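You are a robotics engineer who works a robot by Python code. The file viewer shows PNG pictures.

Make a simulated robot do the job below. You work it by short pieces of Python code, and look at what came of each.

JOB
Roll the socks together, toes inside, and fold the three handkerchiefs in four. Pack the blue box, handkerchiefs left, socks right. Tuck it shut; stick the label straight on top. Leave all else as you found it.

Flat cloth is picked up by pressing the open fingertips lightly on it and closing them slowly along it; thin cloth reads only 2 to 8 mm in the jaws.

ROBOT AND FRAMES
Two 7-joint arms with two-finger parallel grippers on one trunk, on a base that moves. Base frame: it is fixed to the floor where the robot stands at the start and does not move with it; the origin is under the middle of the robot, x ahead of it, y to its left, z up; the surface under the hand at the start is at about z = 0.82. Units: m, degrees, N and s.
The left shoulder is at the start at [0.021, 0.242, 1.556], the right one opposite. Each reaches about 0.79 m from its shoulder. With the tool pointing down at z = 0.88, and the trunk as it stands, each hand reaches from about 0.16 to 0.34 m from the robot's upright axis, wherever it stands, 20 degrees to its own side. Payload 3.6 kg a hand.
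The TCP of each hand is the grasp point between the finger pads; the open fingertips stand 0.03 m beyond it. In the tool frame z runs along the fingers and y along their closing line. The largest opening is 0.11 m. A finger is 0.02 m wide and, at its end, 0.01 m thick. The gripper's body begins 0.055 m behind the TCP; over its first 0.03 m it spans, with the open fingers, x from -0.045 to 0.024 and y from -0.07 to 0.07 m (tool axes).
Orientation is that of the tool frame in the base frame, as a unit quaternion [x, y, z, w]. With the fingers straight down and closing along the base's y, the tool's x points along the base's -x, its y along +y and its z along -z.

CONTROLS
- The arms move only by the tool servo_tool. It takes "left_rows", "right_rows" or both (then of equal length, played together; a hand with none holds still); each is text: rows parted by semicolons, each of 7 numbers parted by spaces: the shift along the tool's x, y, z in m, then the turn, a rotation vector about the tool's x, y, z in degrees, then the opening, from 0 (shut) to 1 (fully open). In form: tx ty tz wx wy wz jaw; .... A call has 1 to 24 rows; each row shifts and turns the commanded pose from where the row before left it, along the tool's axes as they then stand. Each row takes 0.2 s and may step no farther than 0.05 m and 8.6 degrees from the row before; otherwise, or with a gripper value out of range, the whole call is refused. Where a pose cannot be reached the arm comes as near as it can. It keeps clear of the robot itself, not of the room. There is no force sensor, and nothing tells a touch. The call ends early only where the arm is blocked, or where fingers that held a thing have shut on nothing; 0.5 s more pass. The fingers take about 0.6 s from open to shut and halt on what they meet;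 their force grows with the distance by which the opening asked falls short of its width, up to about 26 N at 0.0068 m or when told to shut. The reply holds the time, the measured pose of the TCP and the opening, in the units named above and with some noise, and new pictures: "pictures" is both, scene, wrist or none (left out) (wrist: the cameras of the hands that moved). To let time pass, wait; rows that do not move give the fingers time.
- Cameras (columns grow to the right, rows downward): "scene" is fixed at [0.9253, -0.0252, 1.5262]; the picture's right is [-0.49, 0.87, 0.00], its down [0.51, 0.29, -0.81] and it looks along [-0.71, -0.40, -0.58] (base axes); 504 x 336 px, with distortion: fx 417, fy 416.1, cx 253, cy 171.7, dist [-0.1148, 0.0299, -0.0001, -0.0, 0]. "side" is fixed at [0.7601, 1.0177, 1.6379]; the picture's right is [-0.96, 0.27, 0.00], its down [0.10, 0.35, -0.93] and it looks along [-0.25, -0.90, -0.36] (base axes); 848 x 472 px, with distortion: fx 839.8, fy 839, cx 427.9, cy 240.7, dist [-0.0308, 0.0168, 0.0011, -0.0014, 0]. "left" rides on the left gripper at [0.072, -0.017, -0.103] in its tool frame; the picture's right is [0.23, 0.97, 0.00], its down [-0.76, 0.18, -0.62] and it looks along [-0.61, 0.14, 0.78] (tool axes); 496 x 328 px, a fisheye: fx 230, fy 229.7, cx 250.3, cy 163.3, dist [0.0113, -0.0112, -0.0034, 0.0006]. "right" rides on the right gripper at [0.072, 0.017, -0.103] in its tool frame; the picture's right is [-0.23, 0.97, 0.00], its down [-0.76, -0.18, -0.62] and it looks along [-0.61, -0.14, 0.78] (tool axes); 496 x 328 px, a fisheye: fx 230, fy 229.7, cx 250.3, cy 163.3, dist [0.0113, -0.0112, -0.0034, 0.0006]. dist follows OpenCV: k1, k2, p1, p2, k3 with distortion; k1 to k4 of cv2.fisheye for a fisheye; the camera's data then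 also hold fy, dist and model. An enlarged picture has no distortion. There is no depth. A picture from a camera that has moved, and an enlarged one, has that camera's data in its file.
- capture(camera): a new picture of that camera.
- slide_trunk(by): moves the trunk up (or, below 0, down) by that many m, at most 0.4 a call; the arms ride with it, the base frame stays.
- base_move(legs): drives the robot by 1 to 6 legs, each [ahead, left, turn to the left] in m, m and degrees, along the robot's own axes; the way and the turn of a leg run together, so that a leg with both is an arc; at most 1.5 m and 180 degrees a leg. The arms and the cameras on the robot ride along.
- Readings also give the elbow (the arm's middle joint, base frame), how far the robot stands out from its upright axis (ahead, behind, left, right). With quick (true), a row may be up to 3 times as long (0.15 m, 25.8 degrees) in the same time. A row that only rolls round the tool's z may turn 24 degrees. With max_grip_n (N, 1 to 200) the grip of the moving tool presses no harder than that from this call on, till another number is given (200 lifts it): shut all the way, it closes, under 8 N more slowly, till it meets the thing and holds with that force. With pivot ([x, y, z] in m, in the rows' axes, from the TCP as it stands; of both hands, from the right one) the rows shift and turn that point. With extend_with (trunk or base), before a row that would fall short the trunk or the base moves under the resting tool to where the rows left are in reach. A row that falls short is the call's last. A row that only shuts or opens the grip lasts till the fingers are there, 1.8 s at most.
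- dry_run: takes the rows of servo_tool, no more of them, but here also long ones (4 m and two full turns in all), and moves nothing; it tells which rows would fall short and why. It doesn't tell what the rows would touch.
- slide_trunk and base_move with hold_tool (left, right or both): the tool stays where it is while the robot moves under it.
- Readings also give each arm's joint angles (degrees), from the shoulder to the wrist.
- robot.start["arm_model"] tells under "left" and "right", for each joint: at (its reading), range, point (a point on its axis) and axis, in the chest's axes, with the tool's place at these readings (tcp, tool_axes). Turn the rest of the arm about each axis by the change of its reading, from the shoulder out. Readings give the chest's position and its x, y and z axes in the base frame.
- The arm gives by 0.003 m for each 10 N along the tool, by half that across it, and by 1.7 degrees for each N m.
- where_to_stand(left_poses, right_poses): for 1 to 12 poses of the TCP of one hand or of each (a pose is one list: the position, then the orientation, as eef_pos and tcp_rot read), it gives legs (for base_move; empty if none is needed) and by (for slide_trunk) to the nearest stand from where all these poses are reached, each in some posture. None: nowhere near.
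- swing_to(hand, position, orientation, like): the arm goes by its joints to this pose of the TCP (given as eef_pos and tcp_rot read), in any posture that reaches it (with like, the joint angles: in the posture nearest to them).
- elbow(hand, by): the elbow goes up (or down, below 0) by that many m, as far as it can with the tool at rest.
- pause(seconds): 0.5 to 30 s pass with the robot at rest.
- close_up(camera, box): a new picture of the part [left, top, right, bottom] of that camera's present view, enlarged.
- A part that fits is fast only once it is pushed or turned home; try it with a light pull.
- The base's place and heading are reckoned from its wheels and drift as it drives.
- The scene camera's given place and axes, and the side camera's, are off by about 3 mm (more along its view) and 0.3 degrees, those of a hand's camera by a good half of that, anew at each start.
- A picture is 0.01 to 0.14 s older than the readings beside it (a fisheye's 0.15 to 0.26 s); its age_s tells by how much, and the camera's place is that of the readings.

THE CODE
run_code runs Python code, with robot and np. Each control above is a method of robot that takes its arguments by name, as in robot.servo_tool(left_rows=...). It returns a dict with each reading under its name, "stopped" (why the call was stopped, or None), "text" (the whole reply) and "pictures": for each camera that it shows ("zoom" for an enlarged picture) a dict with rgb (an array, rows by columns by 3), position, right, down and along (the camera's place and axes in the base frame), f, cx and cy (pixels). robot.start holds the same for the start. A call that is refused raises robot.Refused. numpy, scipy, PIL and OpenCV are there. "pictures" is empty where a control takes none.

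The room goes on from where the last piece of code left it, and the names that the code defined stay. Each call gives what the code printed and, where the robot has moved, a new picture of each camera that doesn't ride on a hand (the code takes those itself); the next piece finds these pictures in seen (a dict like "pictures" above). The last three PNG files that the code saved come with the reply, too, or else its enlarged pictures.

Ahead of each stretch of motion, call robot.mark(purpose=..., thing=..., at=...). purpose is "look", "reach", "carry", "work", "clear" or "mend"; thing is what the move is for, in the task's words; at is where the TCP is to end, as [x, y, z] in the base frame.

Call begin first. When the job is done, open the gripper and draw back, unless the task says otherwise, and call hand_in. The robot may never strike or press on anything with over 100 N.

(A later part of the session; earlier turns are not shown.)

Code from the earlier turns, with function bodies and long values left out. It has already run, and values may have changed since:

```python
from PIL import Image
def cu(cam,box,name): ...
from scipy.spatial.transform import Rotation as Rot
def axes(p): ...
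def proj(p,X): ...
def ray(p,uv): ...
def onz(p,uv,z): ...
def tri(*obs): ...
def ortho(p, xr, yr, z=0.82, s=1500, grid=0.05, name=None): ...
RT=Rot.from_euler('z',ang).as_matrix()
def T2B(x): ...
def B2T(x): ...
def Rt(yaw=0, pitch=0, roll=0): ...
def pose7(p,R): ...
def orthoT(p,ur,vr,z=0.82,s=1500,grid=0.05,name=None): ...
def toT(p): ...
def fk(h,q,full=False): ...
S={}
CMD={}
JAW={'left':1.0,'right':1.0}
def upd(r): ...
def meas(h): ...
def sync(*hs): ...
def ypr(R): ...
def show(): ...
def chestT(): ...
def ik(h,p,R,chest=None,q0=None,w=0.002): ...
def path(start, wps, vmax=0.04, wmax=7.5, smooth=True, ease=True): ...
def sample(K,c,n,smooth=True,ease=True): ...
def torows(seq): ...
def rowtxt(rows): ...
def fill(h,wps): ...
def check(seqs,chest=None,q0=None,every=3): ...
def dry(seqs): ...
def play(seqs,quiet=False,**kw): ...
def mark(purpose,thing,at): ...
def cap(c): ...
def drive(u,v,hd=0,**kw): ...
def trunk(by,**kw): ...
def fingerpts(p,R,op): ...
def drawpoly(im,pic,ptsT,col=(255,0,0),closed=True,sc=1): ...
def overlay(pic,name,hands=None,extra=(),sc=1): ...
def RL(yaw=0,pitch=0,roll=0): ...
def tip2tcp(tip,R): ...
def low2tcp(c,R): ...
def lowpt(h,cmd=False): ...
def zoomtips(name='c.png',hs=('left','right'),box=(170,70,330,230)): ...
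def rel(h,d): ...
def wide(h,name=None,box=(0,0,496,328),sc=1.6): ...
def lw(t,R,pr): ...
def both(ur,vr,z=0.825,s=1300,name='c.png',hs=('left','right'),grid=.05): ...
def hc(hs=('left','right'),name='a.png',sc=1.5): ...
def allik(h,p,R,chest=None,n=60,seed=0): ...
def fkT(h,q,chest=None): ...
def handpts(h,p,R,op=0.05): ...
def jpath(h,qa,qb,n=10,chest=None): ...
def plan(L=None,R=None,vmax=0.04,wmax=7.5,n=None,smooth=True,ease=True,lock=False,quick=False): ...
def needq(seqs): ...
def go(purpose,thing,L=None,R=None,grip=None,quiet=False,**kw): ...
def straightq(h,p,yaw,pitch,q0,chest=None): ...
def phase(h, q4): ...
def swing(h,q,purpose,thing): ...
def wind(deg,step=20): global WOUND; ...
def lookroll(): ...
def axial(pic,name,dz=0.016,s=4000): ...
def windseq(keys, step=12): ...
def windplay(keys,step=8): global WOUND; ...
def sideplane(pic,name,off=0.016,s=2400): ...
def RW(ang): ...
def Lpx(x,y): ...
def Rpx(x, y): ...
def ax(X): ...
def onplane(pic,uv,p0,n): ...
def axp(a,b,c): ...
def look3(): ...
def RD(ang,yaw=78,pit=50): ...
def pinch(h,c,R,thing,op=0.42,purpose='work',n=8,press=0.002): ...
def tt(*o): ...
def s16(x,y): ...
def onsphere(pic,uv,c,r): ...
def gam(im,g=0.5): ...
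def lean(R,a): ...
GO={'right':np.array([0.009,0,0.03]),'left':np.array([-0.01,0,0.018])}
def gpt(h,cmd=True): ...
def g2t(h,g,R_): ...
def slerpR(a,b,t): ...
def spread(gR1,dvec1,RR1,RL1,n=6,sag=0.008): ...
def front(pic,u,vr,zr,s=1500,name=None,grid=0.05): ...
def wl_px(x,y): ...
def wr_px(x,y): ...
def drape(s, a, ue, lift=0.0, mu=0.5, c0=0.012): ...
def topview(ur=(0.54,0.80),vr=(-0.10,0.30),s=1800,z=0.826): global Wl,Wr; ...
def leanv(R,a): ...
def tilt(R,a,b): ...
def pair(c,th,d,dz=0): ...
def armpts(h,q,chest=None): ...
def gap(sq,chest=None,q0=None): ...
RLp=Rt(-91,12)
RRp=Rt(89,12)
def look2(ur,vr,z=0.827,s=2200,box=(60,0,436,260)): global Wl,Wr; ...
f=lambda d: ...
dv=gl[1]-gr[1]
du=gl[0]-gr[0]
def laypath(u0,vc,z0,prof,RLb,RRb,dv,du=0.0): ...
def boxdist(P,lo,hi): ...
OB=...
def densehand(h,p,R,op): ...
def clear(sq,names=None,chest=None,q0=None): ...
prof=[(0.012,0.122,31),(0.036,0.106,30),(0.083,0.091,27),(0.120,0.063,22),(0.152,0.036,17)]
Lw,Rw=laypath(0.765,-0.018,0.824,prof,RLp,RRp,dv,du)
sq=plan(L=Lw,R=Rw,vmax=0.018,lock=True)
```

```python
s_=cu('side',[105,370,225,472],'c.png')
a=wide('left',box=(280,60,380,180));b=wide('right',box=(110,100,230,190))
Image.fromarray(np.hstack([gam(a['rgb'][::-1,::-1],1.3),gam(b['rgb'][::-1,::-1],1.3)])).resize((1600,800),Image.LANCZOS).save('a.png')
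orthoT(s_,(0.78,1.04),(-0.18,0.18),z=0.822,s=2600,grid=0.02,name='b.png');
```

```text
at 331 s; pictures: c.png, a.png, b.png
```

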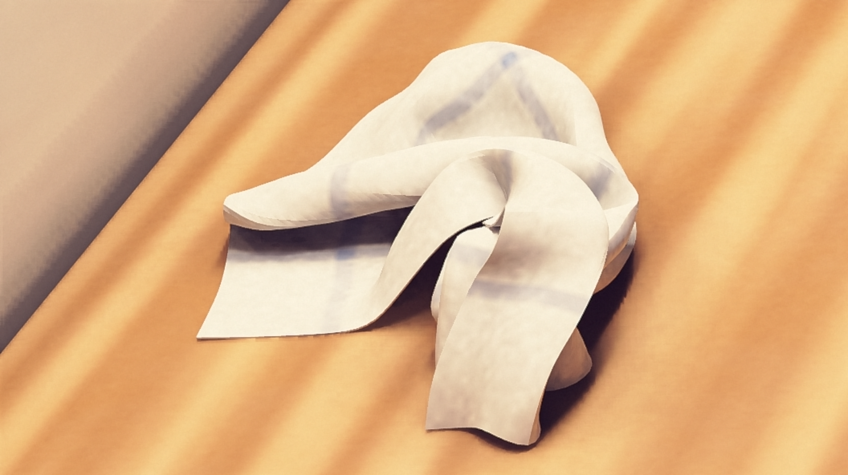

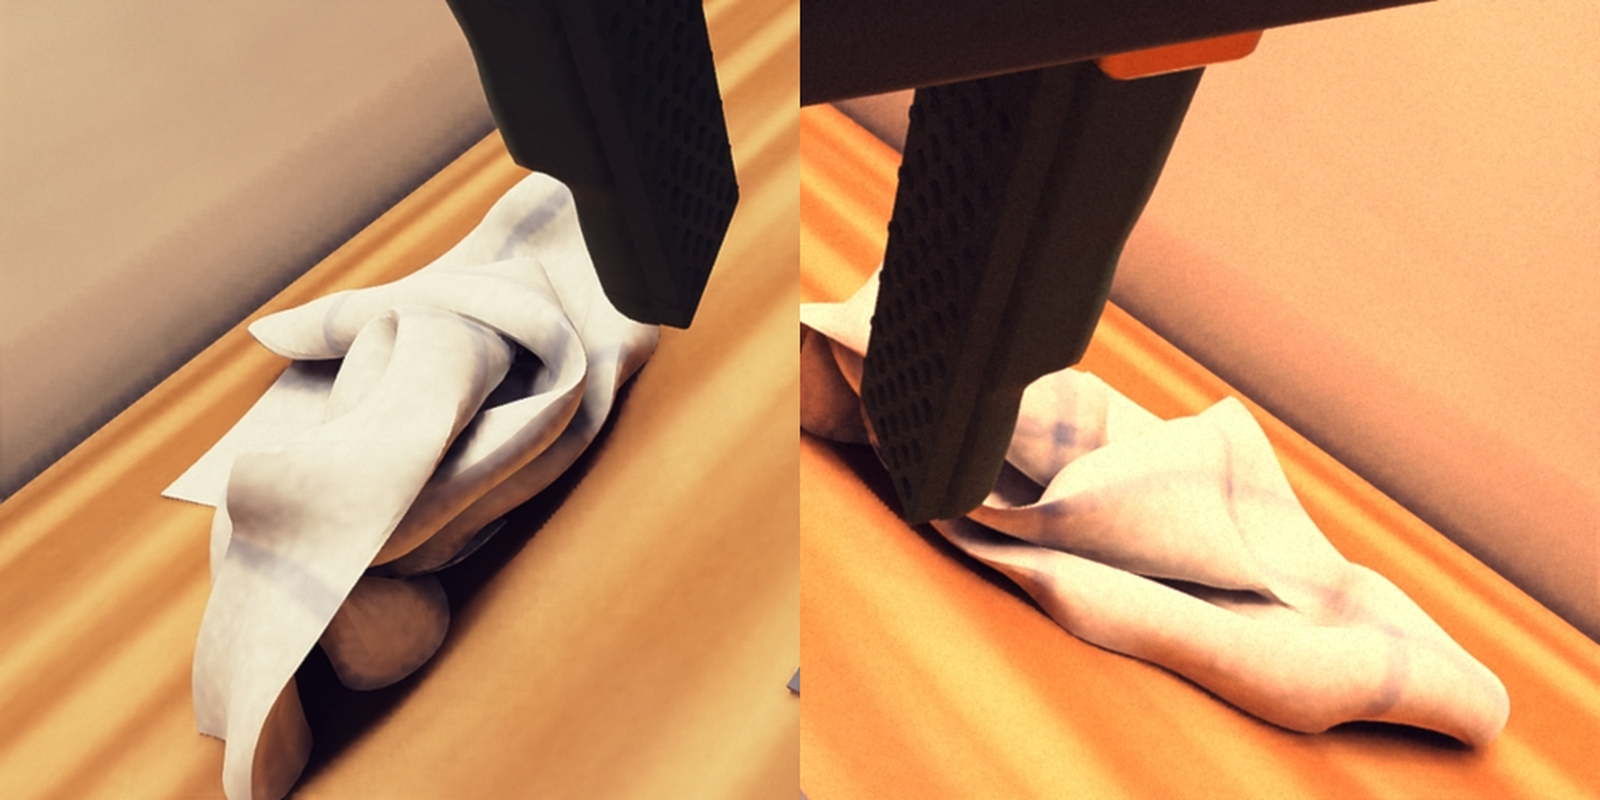

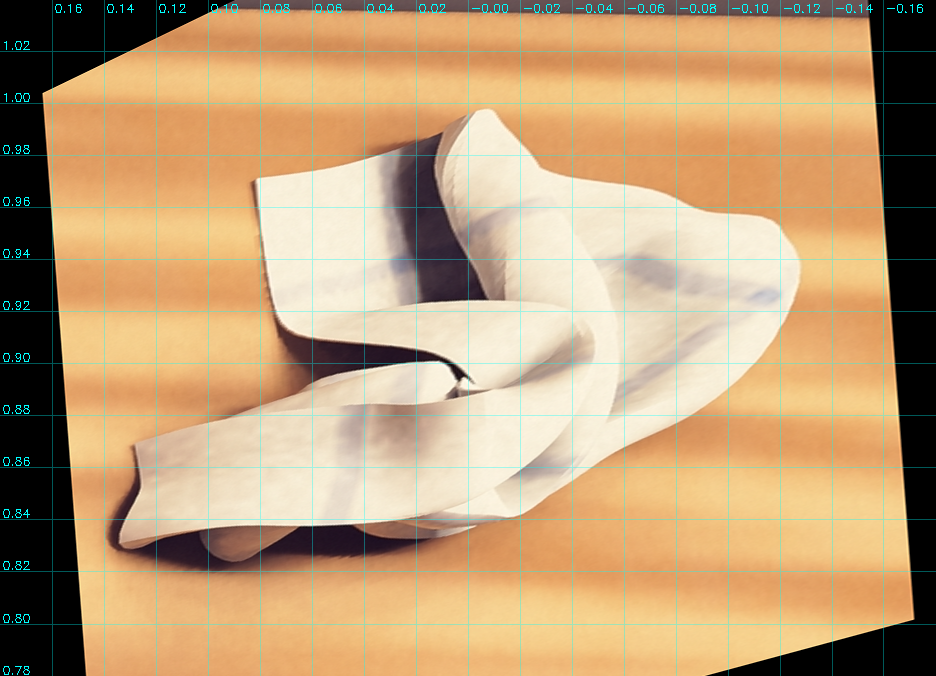

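```python
print(S['chest position'],[k for k in S if 'chest' in k or 'stands' in k or 'out' in k]); print({k:S[k] for k in S if 'stands' in k or 'out' in k})
cp,cR=chestT()
def chest_at(u,v,z,hd=0):
    b=B2T([*S['robot x, y, heading'][:2],0]);h0=S['robot x, y, heading'][2]+20
    cp,cR=chestT();Rz=Rot.from_euler('z',hd-h0,degrees=True).as_matrix()
    d=Rz@np.array([cp[0]-b[0],cp[1]-b[1],0]);return np.array([u+d[0],v+d[1],z]),Rz@cR
for zc in (1.2,1.14,1.08):
  for yaw in (0,-15,-30):
    for pit in (45,55):
        R_=RL(yaw,pit);p=low2tcp([0.953,0.054,0.825],R_)
        q,e,el=ik('right',p,R_,chest_at(0.165,0.33,zc),[85,10,-90,30,90,-60,-90])
        print(zc,yaw,pit,np.round(q),round(e,3),np.round(el,2))
R_=RL(-20,52);p=low2tcp([0.953,0.054,0.825],R_)
print(robot.where_to_stand(right_poses=[[*T2B(p),*Rot.from_matrix(RT@R_).as_quat()]])['text'])
```

```text
[0.1977, -0.0553, 1.2079] ['stands out', 'chest position', 'chest axes', "left joints allow a turn about the tool's z of", "right joints allow a turn about the tool's z of"]
{'stands out': [0.52, 0.3, 0.42, 0.47], "left joints allow a turn about the tool's z of": [210.0, -150.0], "right joints allow a turn about the tool's z of": [130.0, -210.0]}
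1.2 0 45 [  77.    8.  -89.   11.   89.  -28. -166.] 0.006 [0.53 0.07 1.09]
1.2 0 55 [  78.   16. -106.   29.   52.  -16. -118.] 0.0 [0.52 0.02 1.09]
1.2 -15 45 [  78.    5. -100.   11.   74.  -33. -127.] 0.01 [0.53 0.09 1.09]
1.2 -15 55 [  78.    8. -111.   21.   49.  -29.  -93.] 0.0 [0.52 0.07 1.08]
1.2 -30 45 [  79.   -0. -115.    7.   79.  -42. -103.] 0.024 [0.53 0.09 1.1 ]
1.2 -30 55 [  76.   -2. -121.    6.   64.  -38.  -86.] 0.015 [0.52 0.1  1.08]
1.14 0 45 [  84.   19.  -94.   34.   79.  -37. -142.] 0.0 [0.53 0.01 1.06]
1.14 0 55 [  84.   25. -104.   46.   50.  -27. -111.] 0.0 [ 0.52 -0.02  1.06]
1.14 -15 45 [  85.   13. -101.   30.   71.  -45. -115.] 0.0 [0.54 0.04 1.07]
1.14 -15 55 [  86.   18. -109.   43.   48.  -42.  -87.] 0.0 [0.53 0.01 1.07]
1.14 -30 45 [  84.    1. -103.   11.   73.  -51. -105.] 0.007 [0.54 0.11 1.06]
1.14 -30 55 [  84.    6. -112.   25.   58.  -52.  -81.] 0.0 [0.54 0.08 1.06]
1.08 0 45 [  90.   24.  -94.   44.   79.  -45. -136.] 0.0 [ 0.53 -0.02  1.04]
1.08 0 55 [  91.   29. -102.   55.   56.  -35. -113.] 0.0 [ 0.52 -0.04  1.04]
1.08 -15 45 [  92.   18. -100.   41.   73.  -54. -111.] 0.0 [0.54 0.01 1.04]
1.08 -15 55 [  92.   23. -107.   53.   54.  -50.  -89.] 0.0 [ 0.53 -0.01  1.04]
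1.08 -30 45 [  91.    7. -102.   24.   75.  -61.  -99.] 0.0 [0.54 0.07 1.04]
1.08 -30 55 [  92.   13. -110.   40.   61.  -62.  -77.] 0.0 [0.54 0.04 1.04]
legs: [[0.0, 0.075, 0.0], [0.0, 0.0, 30.0]]
by: -0.1
at 331 s; pictures: scene, side
```

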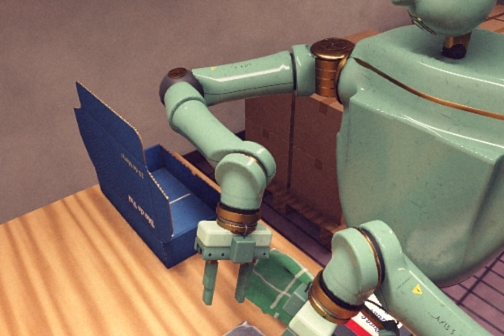

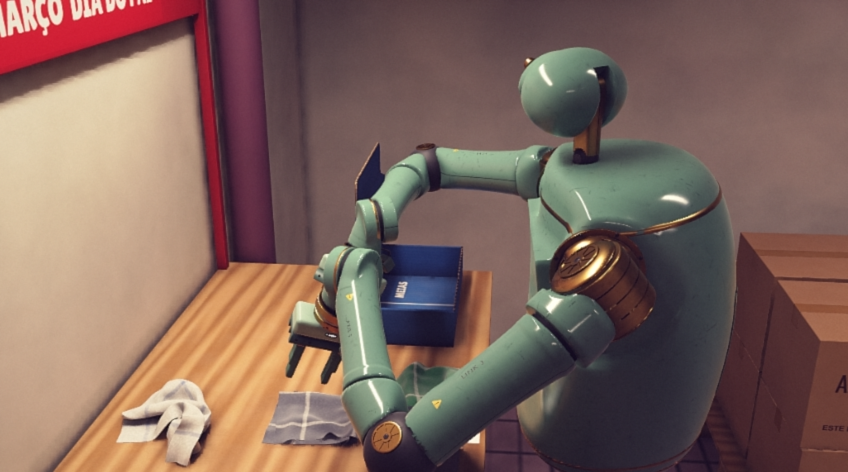

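```python
def ride(h,u,v,hd):
    b=B2T([*S['robot x, y, heading'][:2],0]);h0=S['robot x, y, heading'][2]+20
    Rz=Rot.from_euler('z',hd-h0,degrees=True).as_matrix();p,R_=CMD[h]
    return Rz@(p-b)+[u,v,0],Rz@R_
def rideclear(u,v,hd,n=8):
    b=B2T([*S['robot x, y, heading'][:2],0]);h0=S['robot x, y, heading'][2]+20;zc=S['chest position'][2]
    for h in('left','right'):
        best={}
        for t in np.linspace(0,1,n):
            uu,vv,hh=b[0]+(u-b[0])*t,b[1]+(v-b[1])*t,h0+(hd-h0)*t
            p,R_=ride(h,uu,vv,hh);H=densehand(h,p,R_,JAW[h]*0.11);A=armpts(h,S[h+'_joint angles'],chest_at(uu,vv,zc,hh))[0]
            for k,(lo,hi) in OB.items():
                d=min(boxdist(H,lo,hi).min(),boxdist(A,lo,hi).min()-0.05);best[k]=min(best.get(k,9),round(float(d),3))
        print(h,{k:x for k,x in best.items() if x<0.07})
rideclear(0.153,0.07,-20)
ch=chest_at(0.153,0.07,1.208,-20)
for yaw,pit in ((-25,40),(-25,44),(-30,42)):
    R_=Rt(yaw,pit);p=low2tcp([0.955,0.056,0.825],R_);q,e,el=ik('left',p,R_,ch);print(yaw,pit,np.round(q),round(e,4),np.round(el,2))
H=densehand('left',p,R_,0.045);m=(H[:,2]<0.89);print(np.round(H[m],3)[::3])
```

```text
left {}
right {'wing': 0.021, 'lid': 0.056}
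-25 40 [ 65.  12. -34.  31.  47. -50.  15.] 0.0001 [0.57 0.22 1.06]
-25 44 [ 61.  14. -34.  38.  43. -47.  17.] 0.0001 [0.56 0.24 1.04]
-30 42 [ 63.  13. -33.  33.  51. -48.   5.] 0.0001 [0.57 0.23 1.05]
[[0.949 0.021 0.839]
 [0.975 0.083 0.849]
 [0.97  0.086 0.826]
 [0.932 0.025 0.861]
 [0.913 0.036 0.886]
 [0.964 0.095 0.869]
 [0.923 0.03  0.836]
 [0.904 0.041 0.861]
 [0.885 0.052 0.886]
 [0.949 0.104 0.853]
 [0.93  0.115 0.878]
 [0.868 0.042 0.878]
 [0.889 0.078 0.878]
 [0.91  0.114 0.878]
 [0.931 0.151 0.878]
 [0.854 0.118 0.881]
 [0.819 0.115 0.882]
 [0.841 0.125 0.867]
 [0.808 0.098 0.854]
 [0.818 0.116 0.854]
 [0.828 0.133 0.854]]
at 331 s; pictures: none, as the robot has not moved
```

```python
mark('reach','white handkerchief',ride('left',0.153,0.07,-20)[0]);drive(0.153,0.07,-20)
Rp=Rt(-25,38);c=np.array([0.956,0.057,0.8245]);Rm=slerpR(CMD['left'][1],Rp,0.6)
Lw=[(low2tcp([0.80,0.0,0.955],Rm),Rm,0.41),(low2tcp(c+[-0.035,-0.004,0.085],Rp),Rp,0.41),(low2tcp(c+[-0.002,0.003,0.032],Rp),Rp,0.41)]
print(gpt('left'));sq=plan(L=Lw,vmax=0.035);check(sq,every=4);gap(sq)
go('reach','white handkerchief',L=Lw,vmax=0.035)
a=wide('left',box=(130,20,370,220))
Image.fromarray(gam(a['rgb'][::-1,::-1],1.2)).resize((800,800),Image.LANCZOS).save('a.png')
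orthoT(a,(0.89,1.01),(-0.01,0.11),z=0.825,s=5000,grid=0.01,name='b.png');s_=cu('side',[105,370,225,472],'c.png')
```

```text
t 332.4 stopped None base [0.1559 0.0656] -20.0 chest z 1.208
  left [ 0.6268 -0.0348  0.9895] [-45.9  26.9  48.6] open 0.046 err mm [0. 0. 0.] 0.0 q [58.8, 23.6, -54.8, 116.6, 85.5, -123.2, 36.1] elb [0.56 0.29 1.03]
  right [ 0.5708 -0.176   0.9902] [  6.9  26.7 -45.6] open 0.046 err mm [0. 0. 0.] 0.0 q [90.4, 37.4, -91.0, 119.7, 85.4, -87.6, 39.4] elb [ 0.33 -0.43  1.17]
[ 0.6374 -0.0361  0.9601]
left 0 [ 0.627 -0.035  0.989] [  59.   24.  -55.  116.   85. -123.   36.] 0.0 [0.56 0.29 1.03]
left 4 [ 0.725 -0.016  0.988] [  56.   24.  -46.  104.   73. -111.   37.] 0.0 [0.56 0.3  1.03]
left 8 [0.841 0.025 0.974] [ 58.  23. -38.  83.  61. -94.  38.] 0.0 [0.56 0.29 1.04]
left 12 [0.936 0.064 0.902] [ 64.  17. -36.  46.  51. -65.  26.] 0.0 [0.58 0.25 1.06]
left 13 [0.944 0.065 0.886] [ 66.  15. -37.  38.  51. -59.  21.] 0.0 [0.58 0.24 1.06]
left worst 0.0001
gaps arm-arm, arm-hand, hand-hand [0.104 0.1   0.076] [0 0 0]
t 335.9 stopped None base [0.1558 0.0654] -19.9 chest z 1.208
  left [0.9437 0.0638 0.8852] [-24.9  37.7   0.1] open 0.046 err mm [-0.  -1.  -0.5] 0.3 q [66.3, 14.4, -37.5, 37.7, 51.0, -59.1, 21.3] elb [0.58 0.24 1.07]
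  right [ 0.5708 -0.1758  0.9903] [  6.9  26.7 -45.6] open 0.046 err mm [0.  0.2 0.1] 0.0 q [90.5, 37.4, -91.0, 119.7, 85.4, -87.6, 39.4] elb [ 0.33 -0.43  1.17]
at 336 s; pictures: scene, side, a.png, b.png, c.png
```

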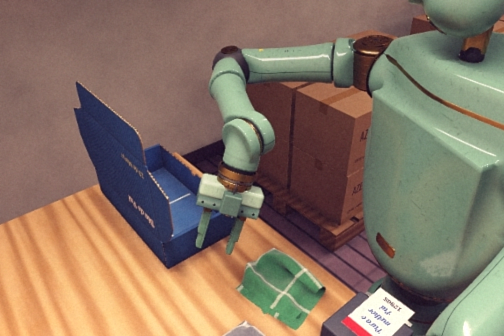

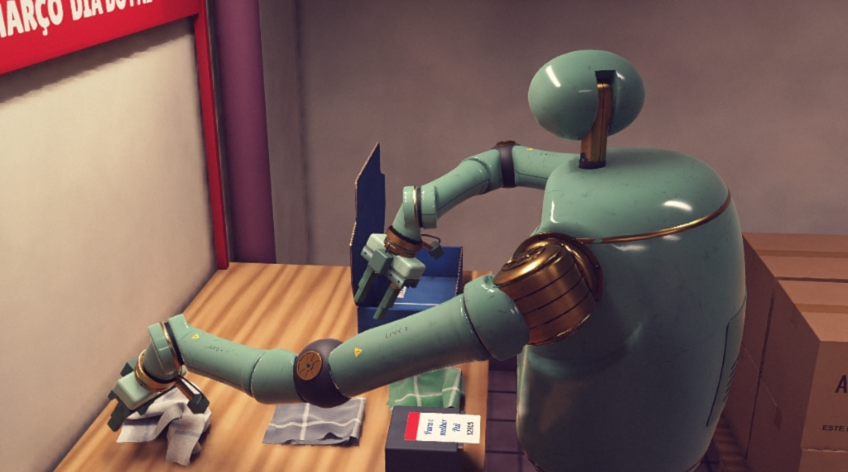

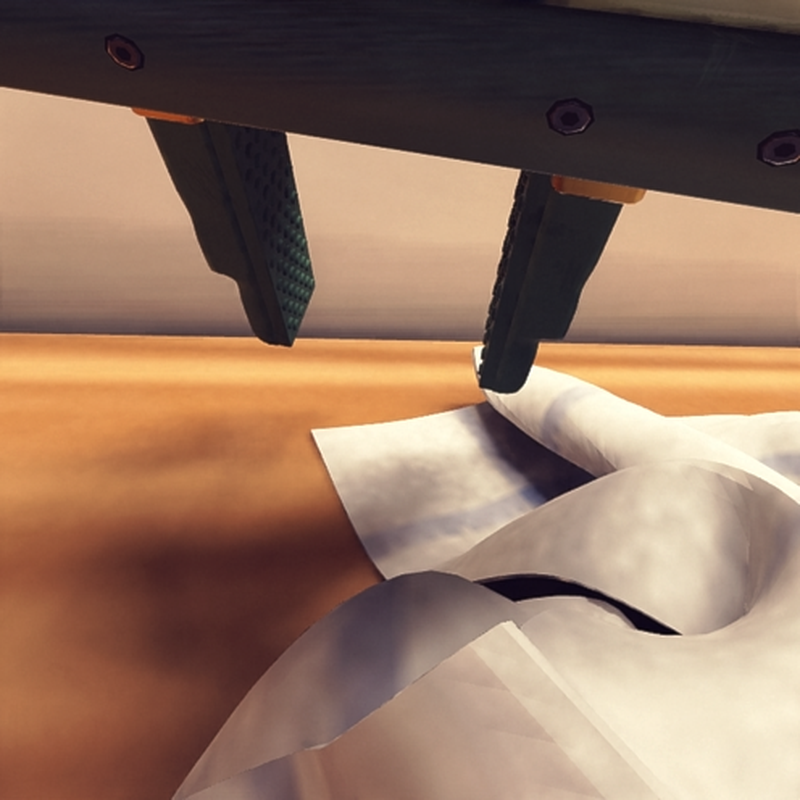

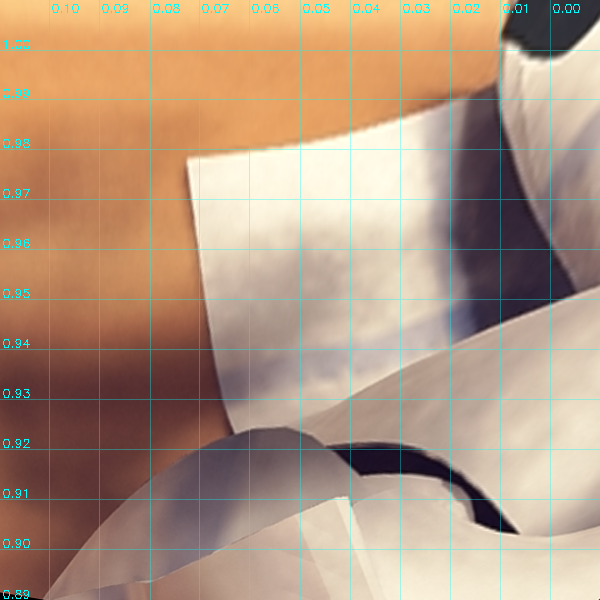

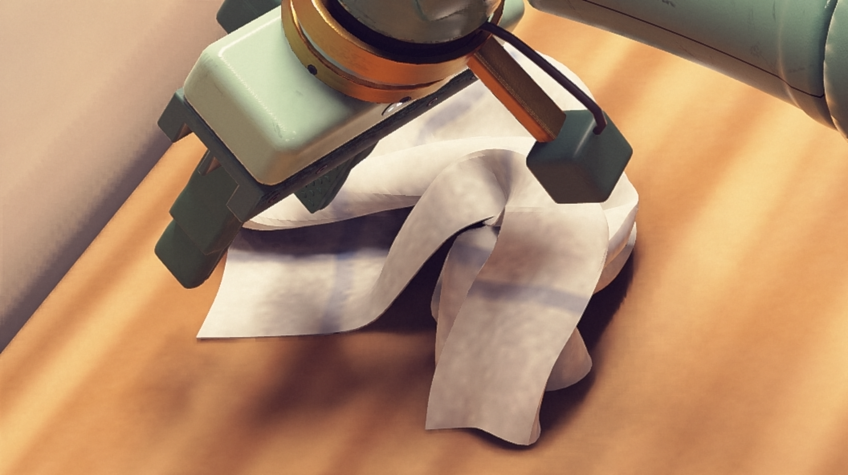

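```python
c=np.array([0.958,0.0445,0.8245])
go('reach','white handkerchief',L=[(low2tcp(c+[0,0.002,0.012],Rp),Rp,0.41),(low2tcp(c+[0,0,-0.001],Rp),Rp,0.41)],vmax=0.014)
dz=meas('left')[0][2]-CMD['left'][0][2];print(dz,lowpt('left'))
s_=cu('side',[105,370,225,472],'c.png');a=wide('left',box=(170,40,330,190))
Image.fromarray(gam(a['rgb'][::-1,::-1],1.0)).resize((700,700),Image.LANCZOS).save('a.png')
```

```text
t 337.2 stopped None base [0.1558 0.0654] -19.9 chest z 1.2074
  left [0.9463 0.0487 0.8542] [-24.8  38.    0.1] open 0.046 err mm [-1.4 -0.6  1.5] 0.1 q [74.5, 4.3, -36.2, 9.1, 51.4, -42.4, 4.2] elb [0.58 0.18 1.1 ]
  right [ 0.5705 -0.1755  0.9904] [  6.9  26.7 -45.6] open 0.046 err mm [-0.3  0.4  0.2] 0.0 q [90.6, 37.4, -91.0, 119.8, 85.5, -87.7, 39.5] elb [ 0.33 -0.43  1.17]
0.0015187241138672203 [0.9566 0.0439 0.825 ]
at 337 s; pictures: scene, side, c.png, a.png
```

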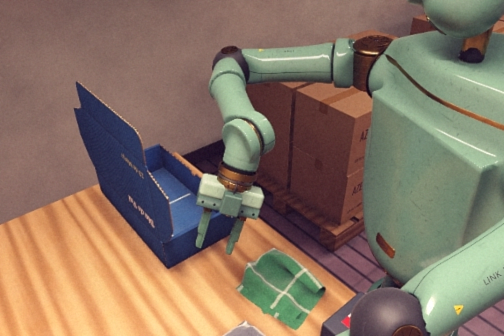

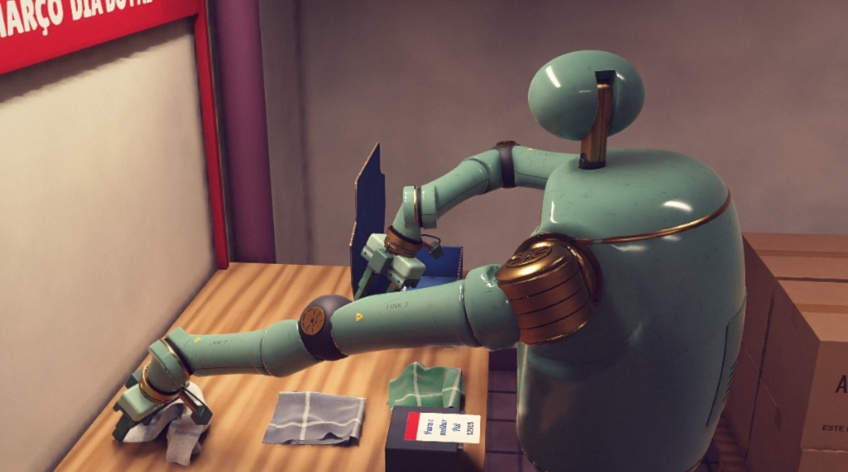

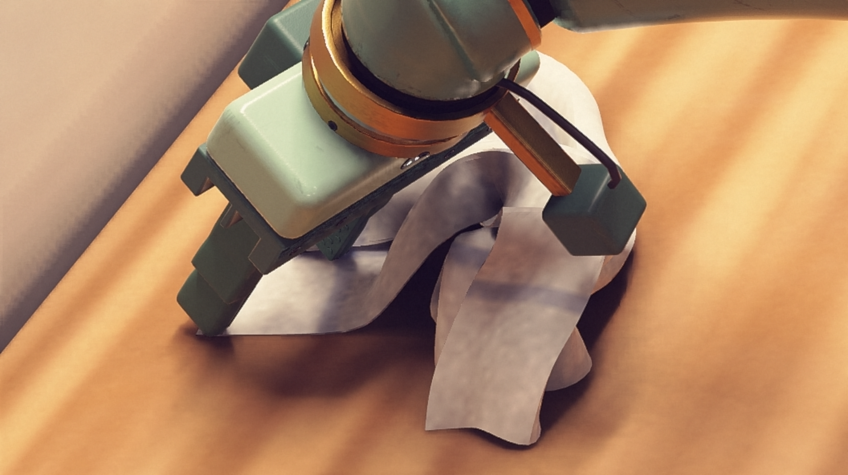

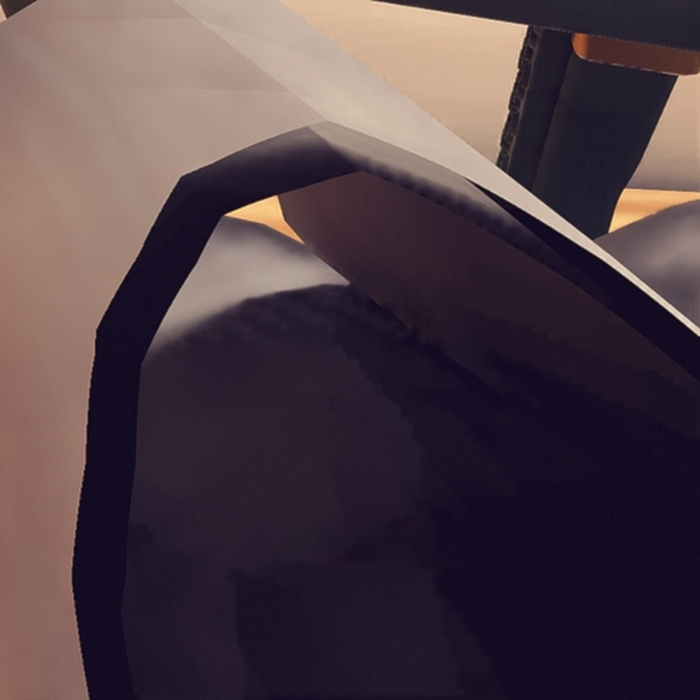

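```python
go('work','white handkerchief',L=[(rel('left',[-0.0005,0,-0.0007]),None,0.39),(None,None,0.26),(None,None,0.13),(None,None,0.0)],n=8,ease=False)
s_=cu('side',[105,370,225,472],'c.png')
```

```text
t 341.8 stopped None base [0.1558 0.0653] -19.9 chest z 1.2078
  left [0.9463 0.0485 0.8539] [-24.7  38.3   0.3] open 0.0022 err mm [-0.9 -0.8  1.9] 0.4 q [73.1, 4.8, -33.3, 11.6, 47.8, -43.3, 5.7] elb [0.58 0.18 1.1 ]
  right [ 0.5703 -0.1757  0.9906] [  6.9  26.7 -45.6] open 0.046 err mm [-0.5  0.2  0.4] 0.0 q [90.5, 37.4, -91.0, 119.7, 85.5, -87.6, 39.5] elb [ 0.33 -0.43  1.17]
at 342 s; pictures: scene, side, c.png
```

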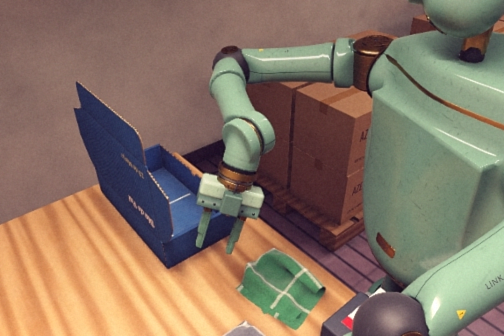

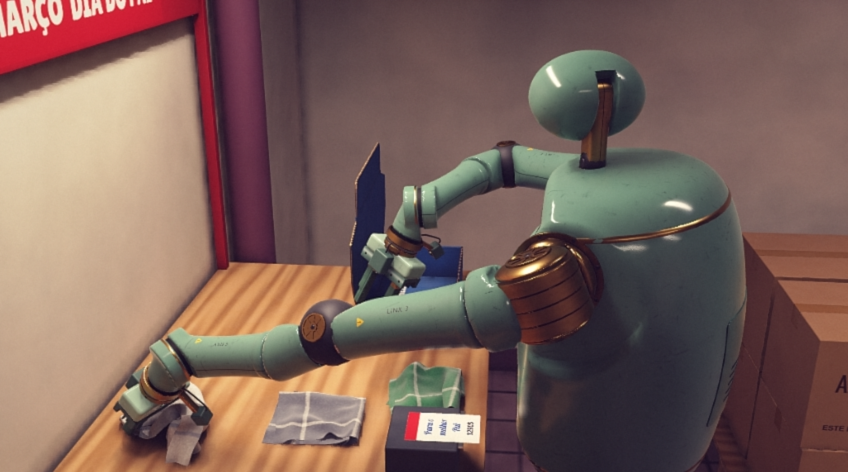

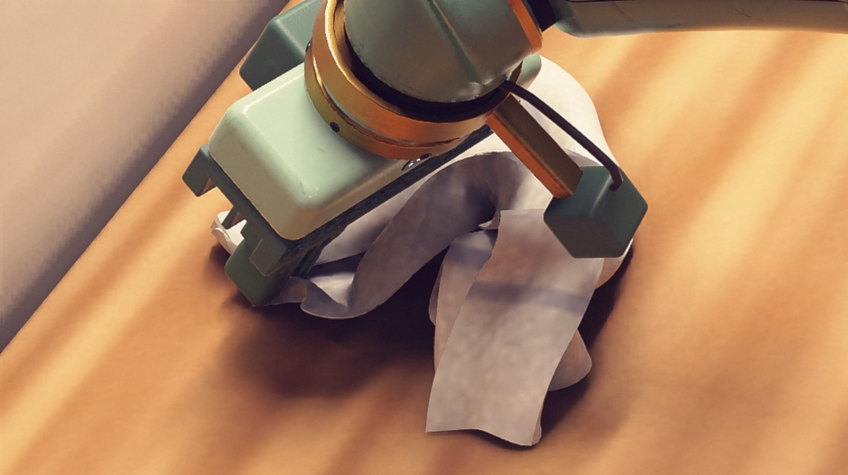

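```python
GO['left']=np.array([0.009,0,0.03]);g0=gpt('left');print(g0)
pts=[(g0+[-0.003,0.012,0.02],Rp),([0.942,0.12,0.862],Rt(-20,38)),([0.895,0.235,0.872],Rt(-8,36)),([0.80,0.35,0.875],tilt(Rt(5),30,-5))]
Lw=[(g2t('left',p,R_),R_) for p,R_ in pts]
sq=plan(L=Lw,vmax=0.025);check(sq,every=5)
go('work','white handkerchief',L=Lw,vmax=0.025)
a=wide('left');Image.fromarray(gam(a['rgb'][::-1,::-1],1.0)).resize((800,800),Image.LANCZOS).save('c.png')
rideclear(0.156,0.23,0)
```

```text
[0.9575 0.0445 0.8228]
left 0 [0.947 0.049 0.852] [ 73.   5. -33.  11.  48. -43.   5.] 0.0018 [0.58 0.18 1.1 ]
left 5 [0.926 0.141 0.894] [ 81.  10. -28.   4.  52. -53.   2.] 0.0472 [0.6  0.21 1.14]
left 10 [0.877 0.25  0.902] [ 83.  19. -24.   4.  53. -68.   9.] 0.0956 [0.61 0.26 1.16]
left 15 [0.802 0.345 0.905] [ 83.  32. -12.   4.  61. -87.   8.] 0.1339 [0.6  0.33 1.17]
left 16 [0.793 0.353 0.905] [ 82.  34. -11.   4.  62. -89.   8.] 0.1376 [0.6  0.34 1.17]
left worst 0.1376
t 345.4 stopped None base [0.1558 0.0653] -19.9 chest z 1.2079
  left [0.7929 0.3529 0.906 ] [ -9.6  30.6 -14.4] open 0.0022 err mm [ 0.1 -0.6  0.7] 0.3 q [16.8, 57.4, -7.0, 99.8, 70.8, -83.4, 61.9] elb [0.44 0.5  1.04]
  right [ 0.5704 -0.1753  0.9902] [  6.9  26.7 -45.6] open 0.046 err mm [-0.4  0.7  0. ] 0.0 q [90.5, 37.5, -91.0, 119.7, 85.4, -87.6, 39.4] elb [ 0.33 -0.43  1.17]
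left {}
right {'wing': 0.026}
at 345 s; pictures: scene, side, c.png
```

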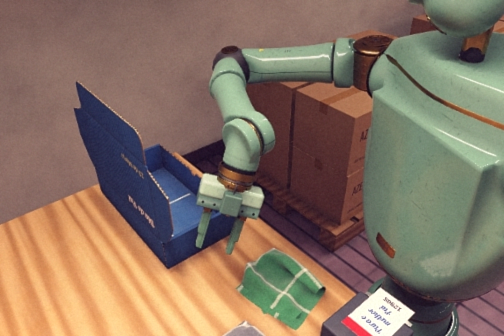

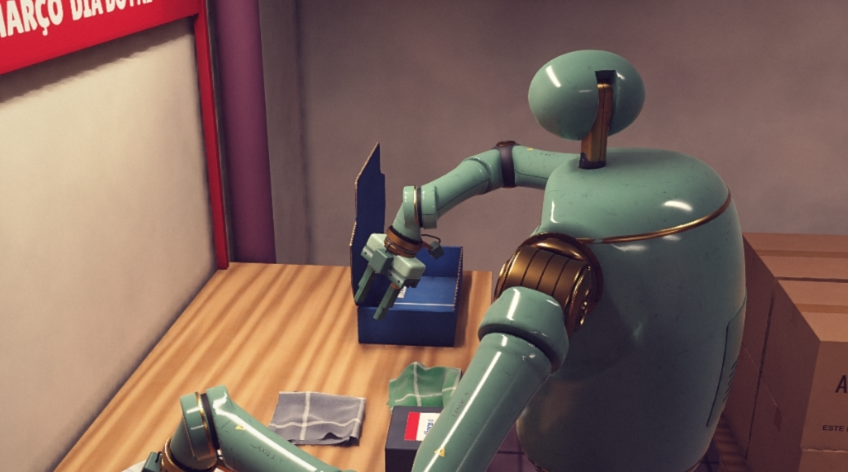

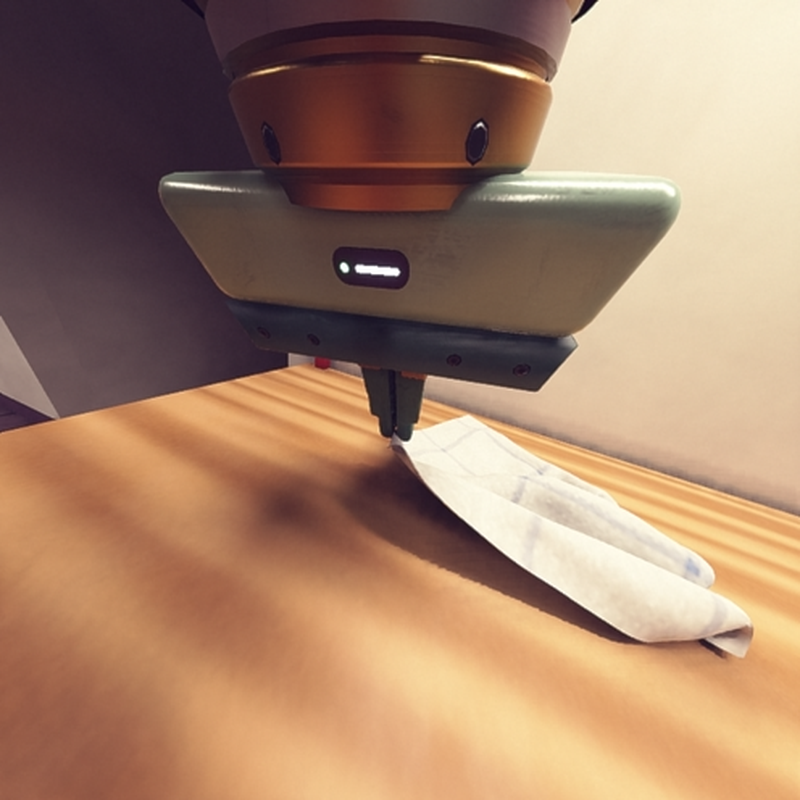

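```python
mark('reach','white handkerchief',ride('right',0.156,0.22,0)[0]);drive(0.156,0.22,0,hold_tool='left')
look2((0.66,1.0),(0.0,0.40),box=(40,0,456,260),z=0.826,s=1700)
s_=cu('side',[90,400,260,472],'c.png')
```

```text
t 349.2 stopped None base [0.1539 0.2218] 0.7 chest z 1.2081
  left [0.7924 0.359  0.9055] [ -9.1  30.5 -14.6] open 0.0022 err mm [0. 0. 0.] 0.0 q [52.9, 12.5, -38.5, 77.3, 52.3, -95.4, 67.8] elb [0.45 0.52 1.01]
  right [0.6284 0.1406 0.9899] [ 27.1  26.7 -45.6] open 0.046 err mm [0. 0. 0.] 0.0 q [90.5, 37.4, -91.0, 119.7, 85.4, -87.6, 39.4] elb [ 0.49 -0.18  1.17]
at 349 s; pictures: scene, side, b.png, a.png, c.png
```

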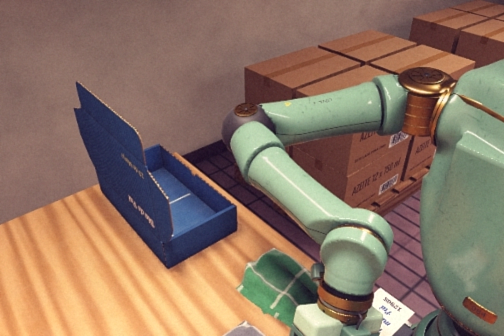

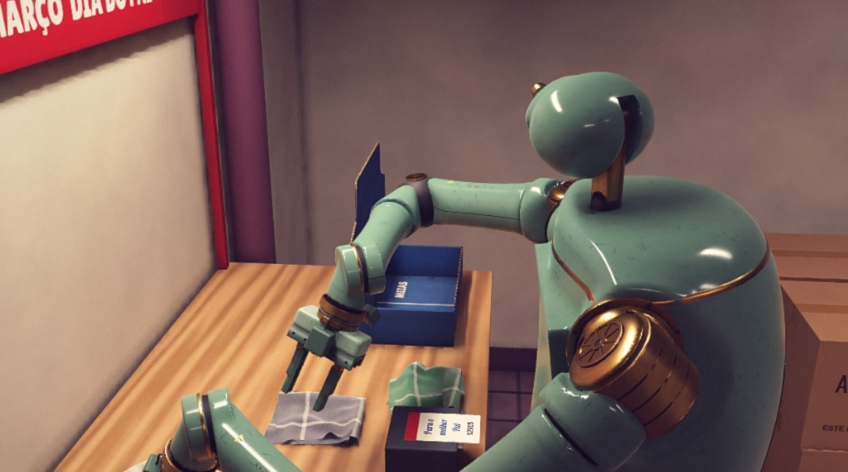

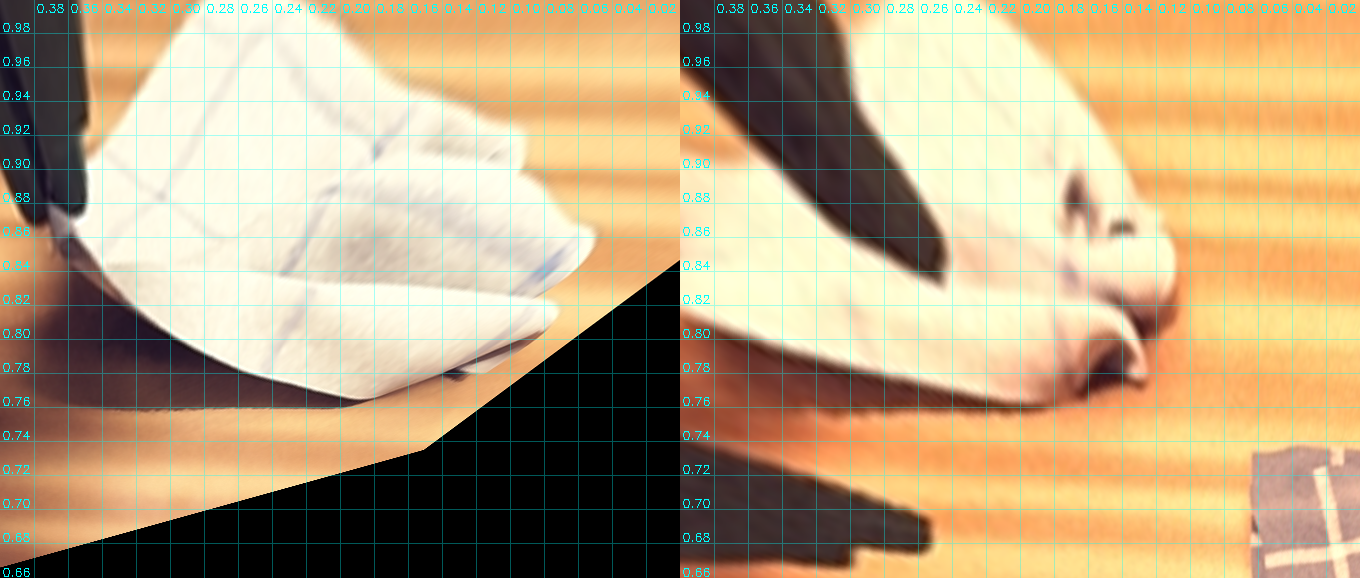

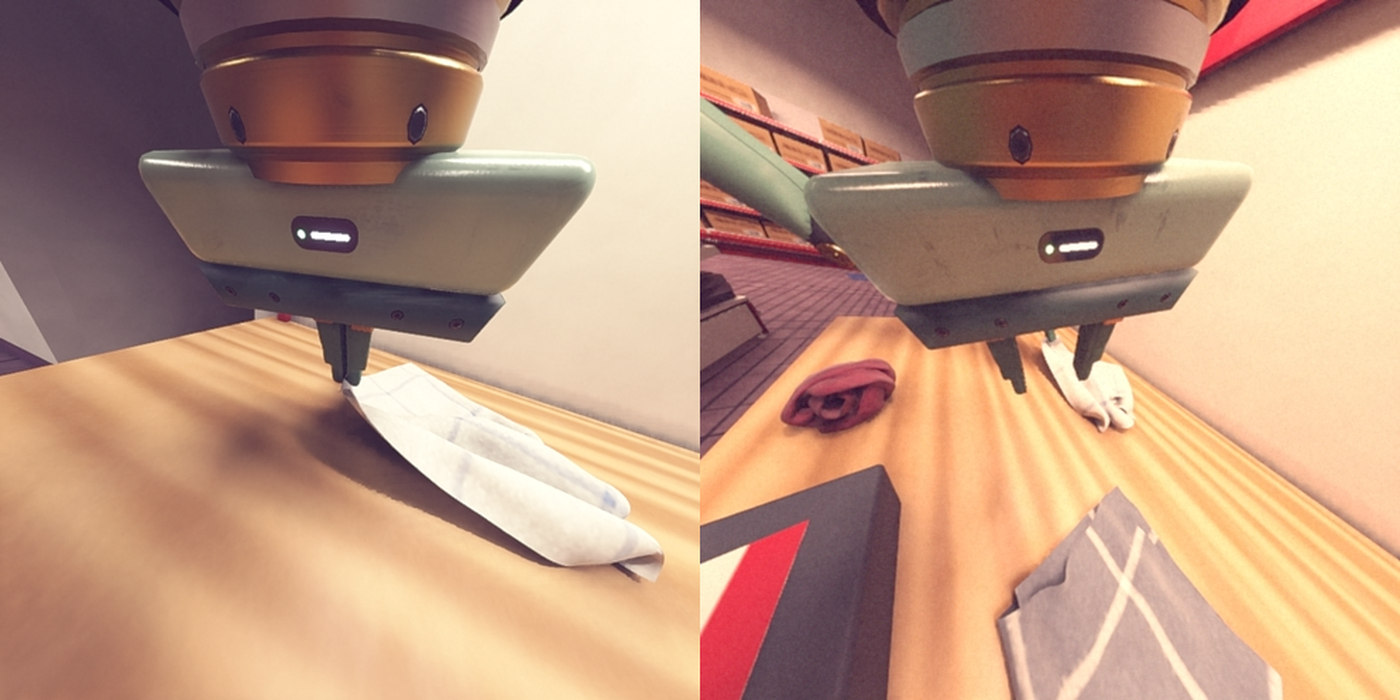

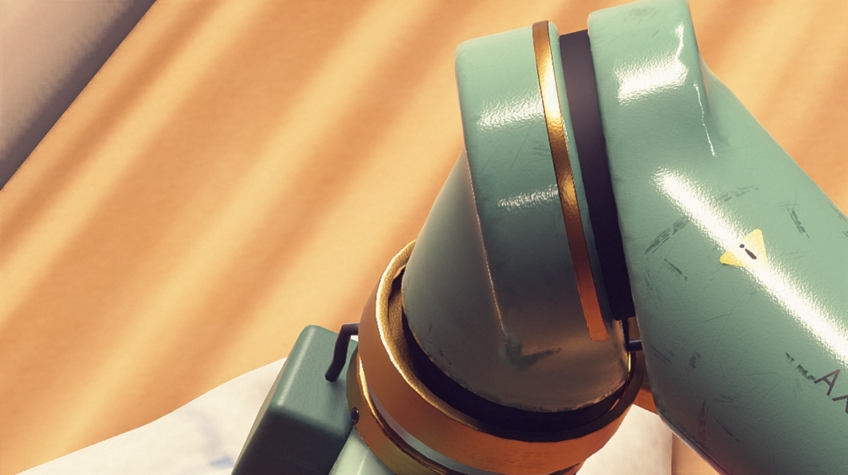

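```python
a=wide('left',box=(20,0,130,110));b=wide('right',box=(165,85,235,155))
Image.fromarray(np.hstack([gam(a['rgb'][::-1,::-1],1.6),gam(b['rgb'][::-1,::-1],2.2)])).resize((1600,800),Image.LANCZOS).save('a.png')
print([ (np.round(proj(cap(h),T2B(np.array([0.785,0.135,0.835]))))) for h in('left','right')])
```

```text
[array([45., 11.]), array([181.,  69.])]
at 349 s; pictures: a.png
```

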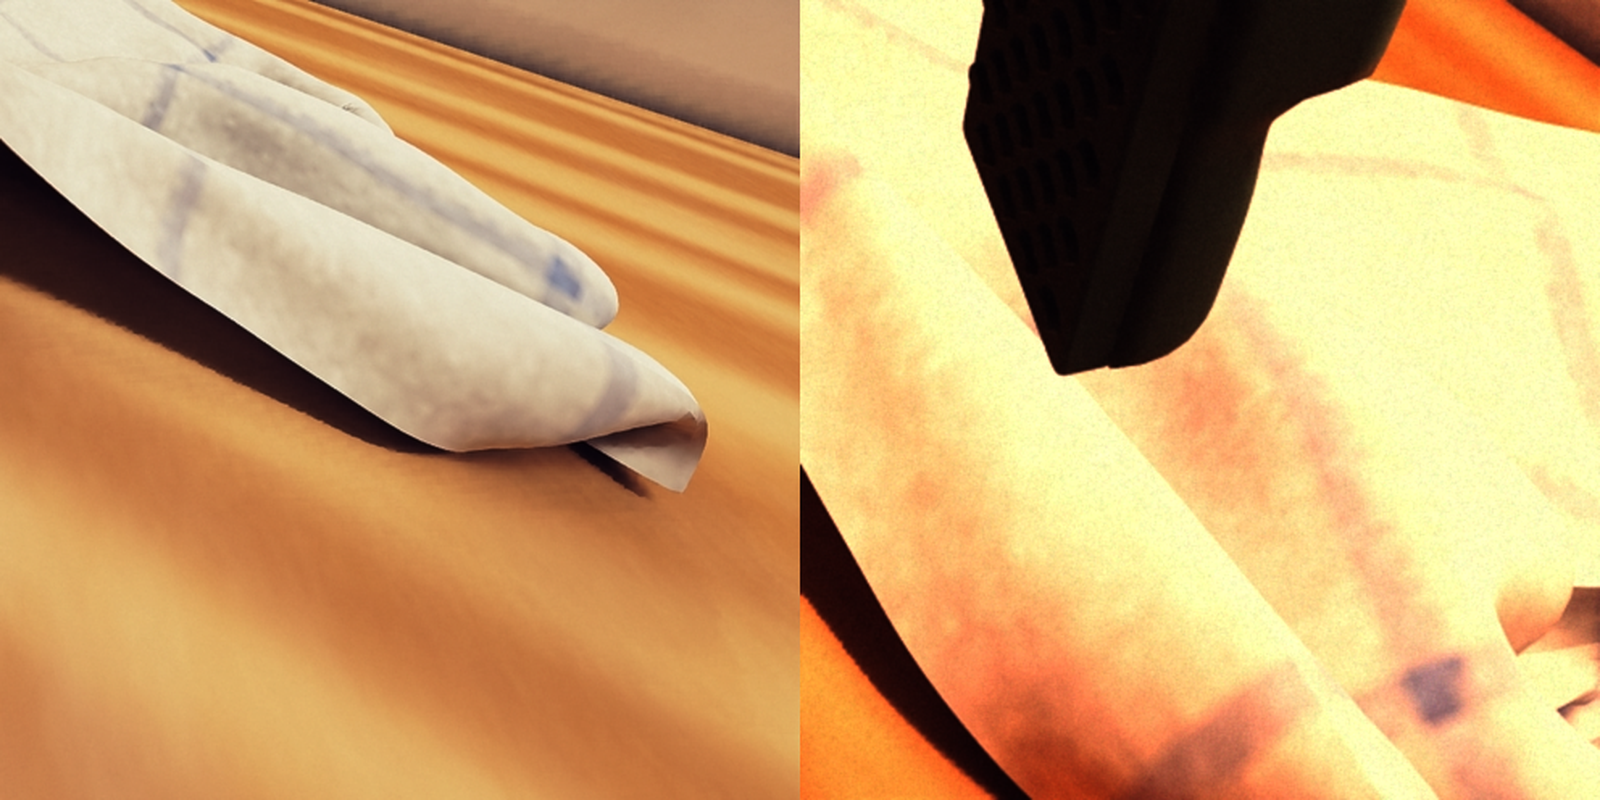

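```python
a=wide('left',box=(15,0,75,60));b=wide('right',box=(151,39,211,99))
Image.fromarray(np.hstack([gam(a['rgb'][::-1,::-1],1.2),gam(b['rgb'][::-1,::-1],1.4)])).resize((1600,800),Image.LANCZOS).save('a.png')
```

```text
at 349 s; pictures: a.png
```

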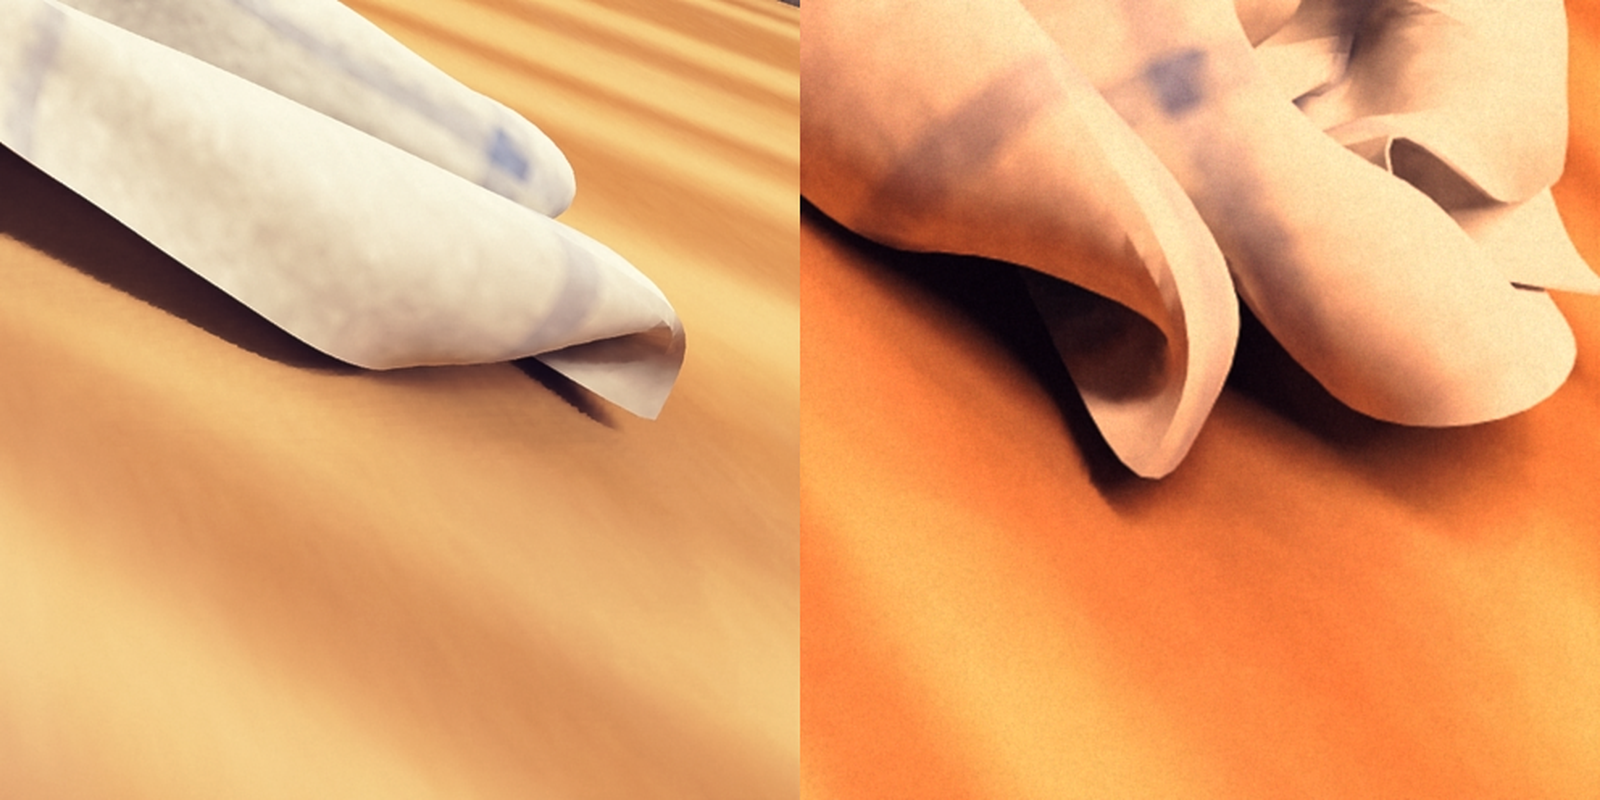

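```python
cv=lambda x,y,off=0:np.array([(800-(x-off))*496/800,(800-y)*496/800])-0.5
for n,pl,pr in (('tip',(662,322),(1130,237)),('loop bottom',(655,418),(1150,478)),('stripe edge',(542,347),(885,205)),('top',(682,345),(1238,310)),('blue cross',(510,155),(1178,80)),('edge mid',(610,338),(1040,262)),('edge low',(380,368),(805,197))):
    print(n,*tt((a,cv(*pl)),(b,cv(*pr,800))))
a2=wide('left',box=(30,0,60,30));b2=wide('right',box=(164,50,198,84))
Image.fromarray(np.hstack([gam(a2['rgb'][::-1,::-1],1.2),gam(b2['rgb'][::-1,::-1],1.2)])).resize((1600,800),Image.LANCZOS).save('a.png')
```

```text
tip [0.7764 0.1418 0.8555] [0.0014, 0.0014]
loop bottom [0.7753 0.1249 0.8317] [0.0015, 0.0015]
stripe edge [0.7648 0.1643 0.8447] [0.0055, 0.0055]
top [0.7815 0.1294 0.8512] [0.0018, 0.0018]
blue cross [0.7953 0.1535 0.8638] [0.0017, 0.0017]
edge mid [0.7727 0.1476 0.8477] [0.0034, 0.0034]
edge low [0.7661 0.1778 0.8259] [0.0009, 0.0009]
at 349 s; pictures: a.png
```

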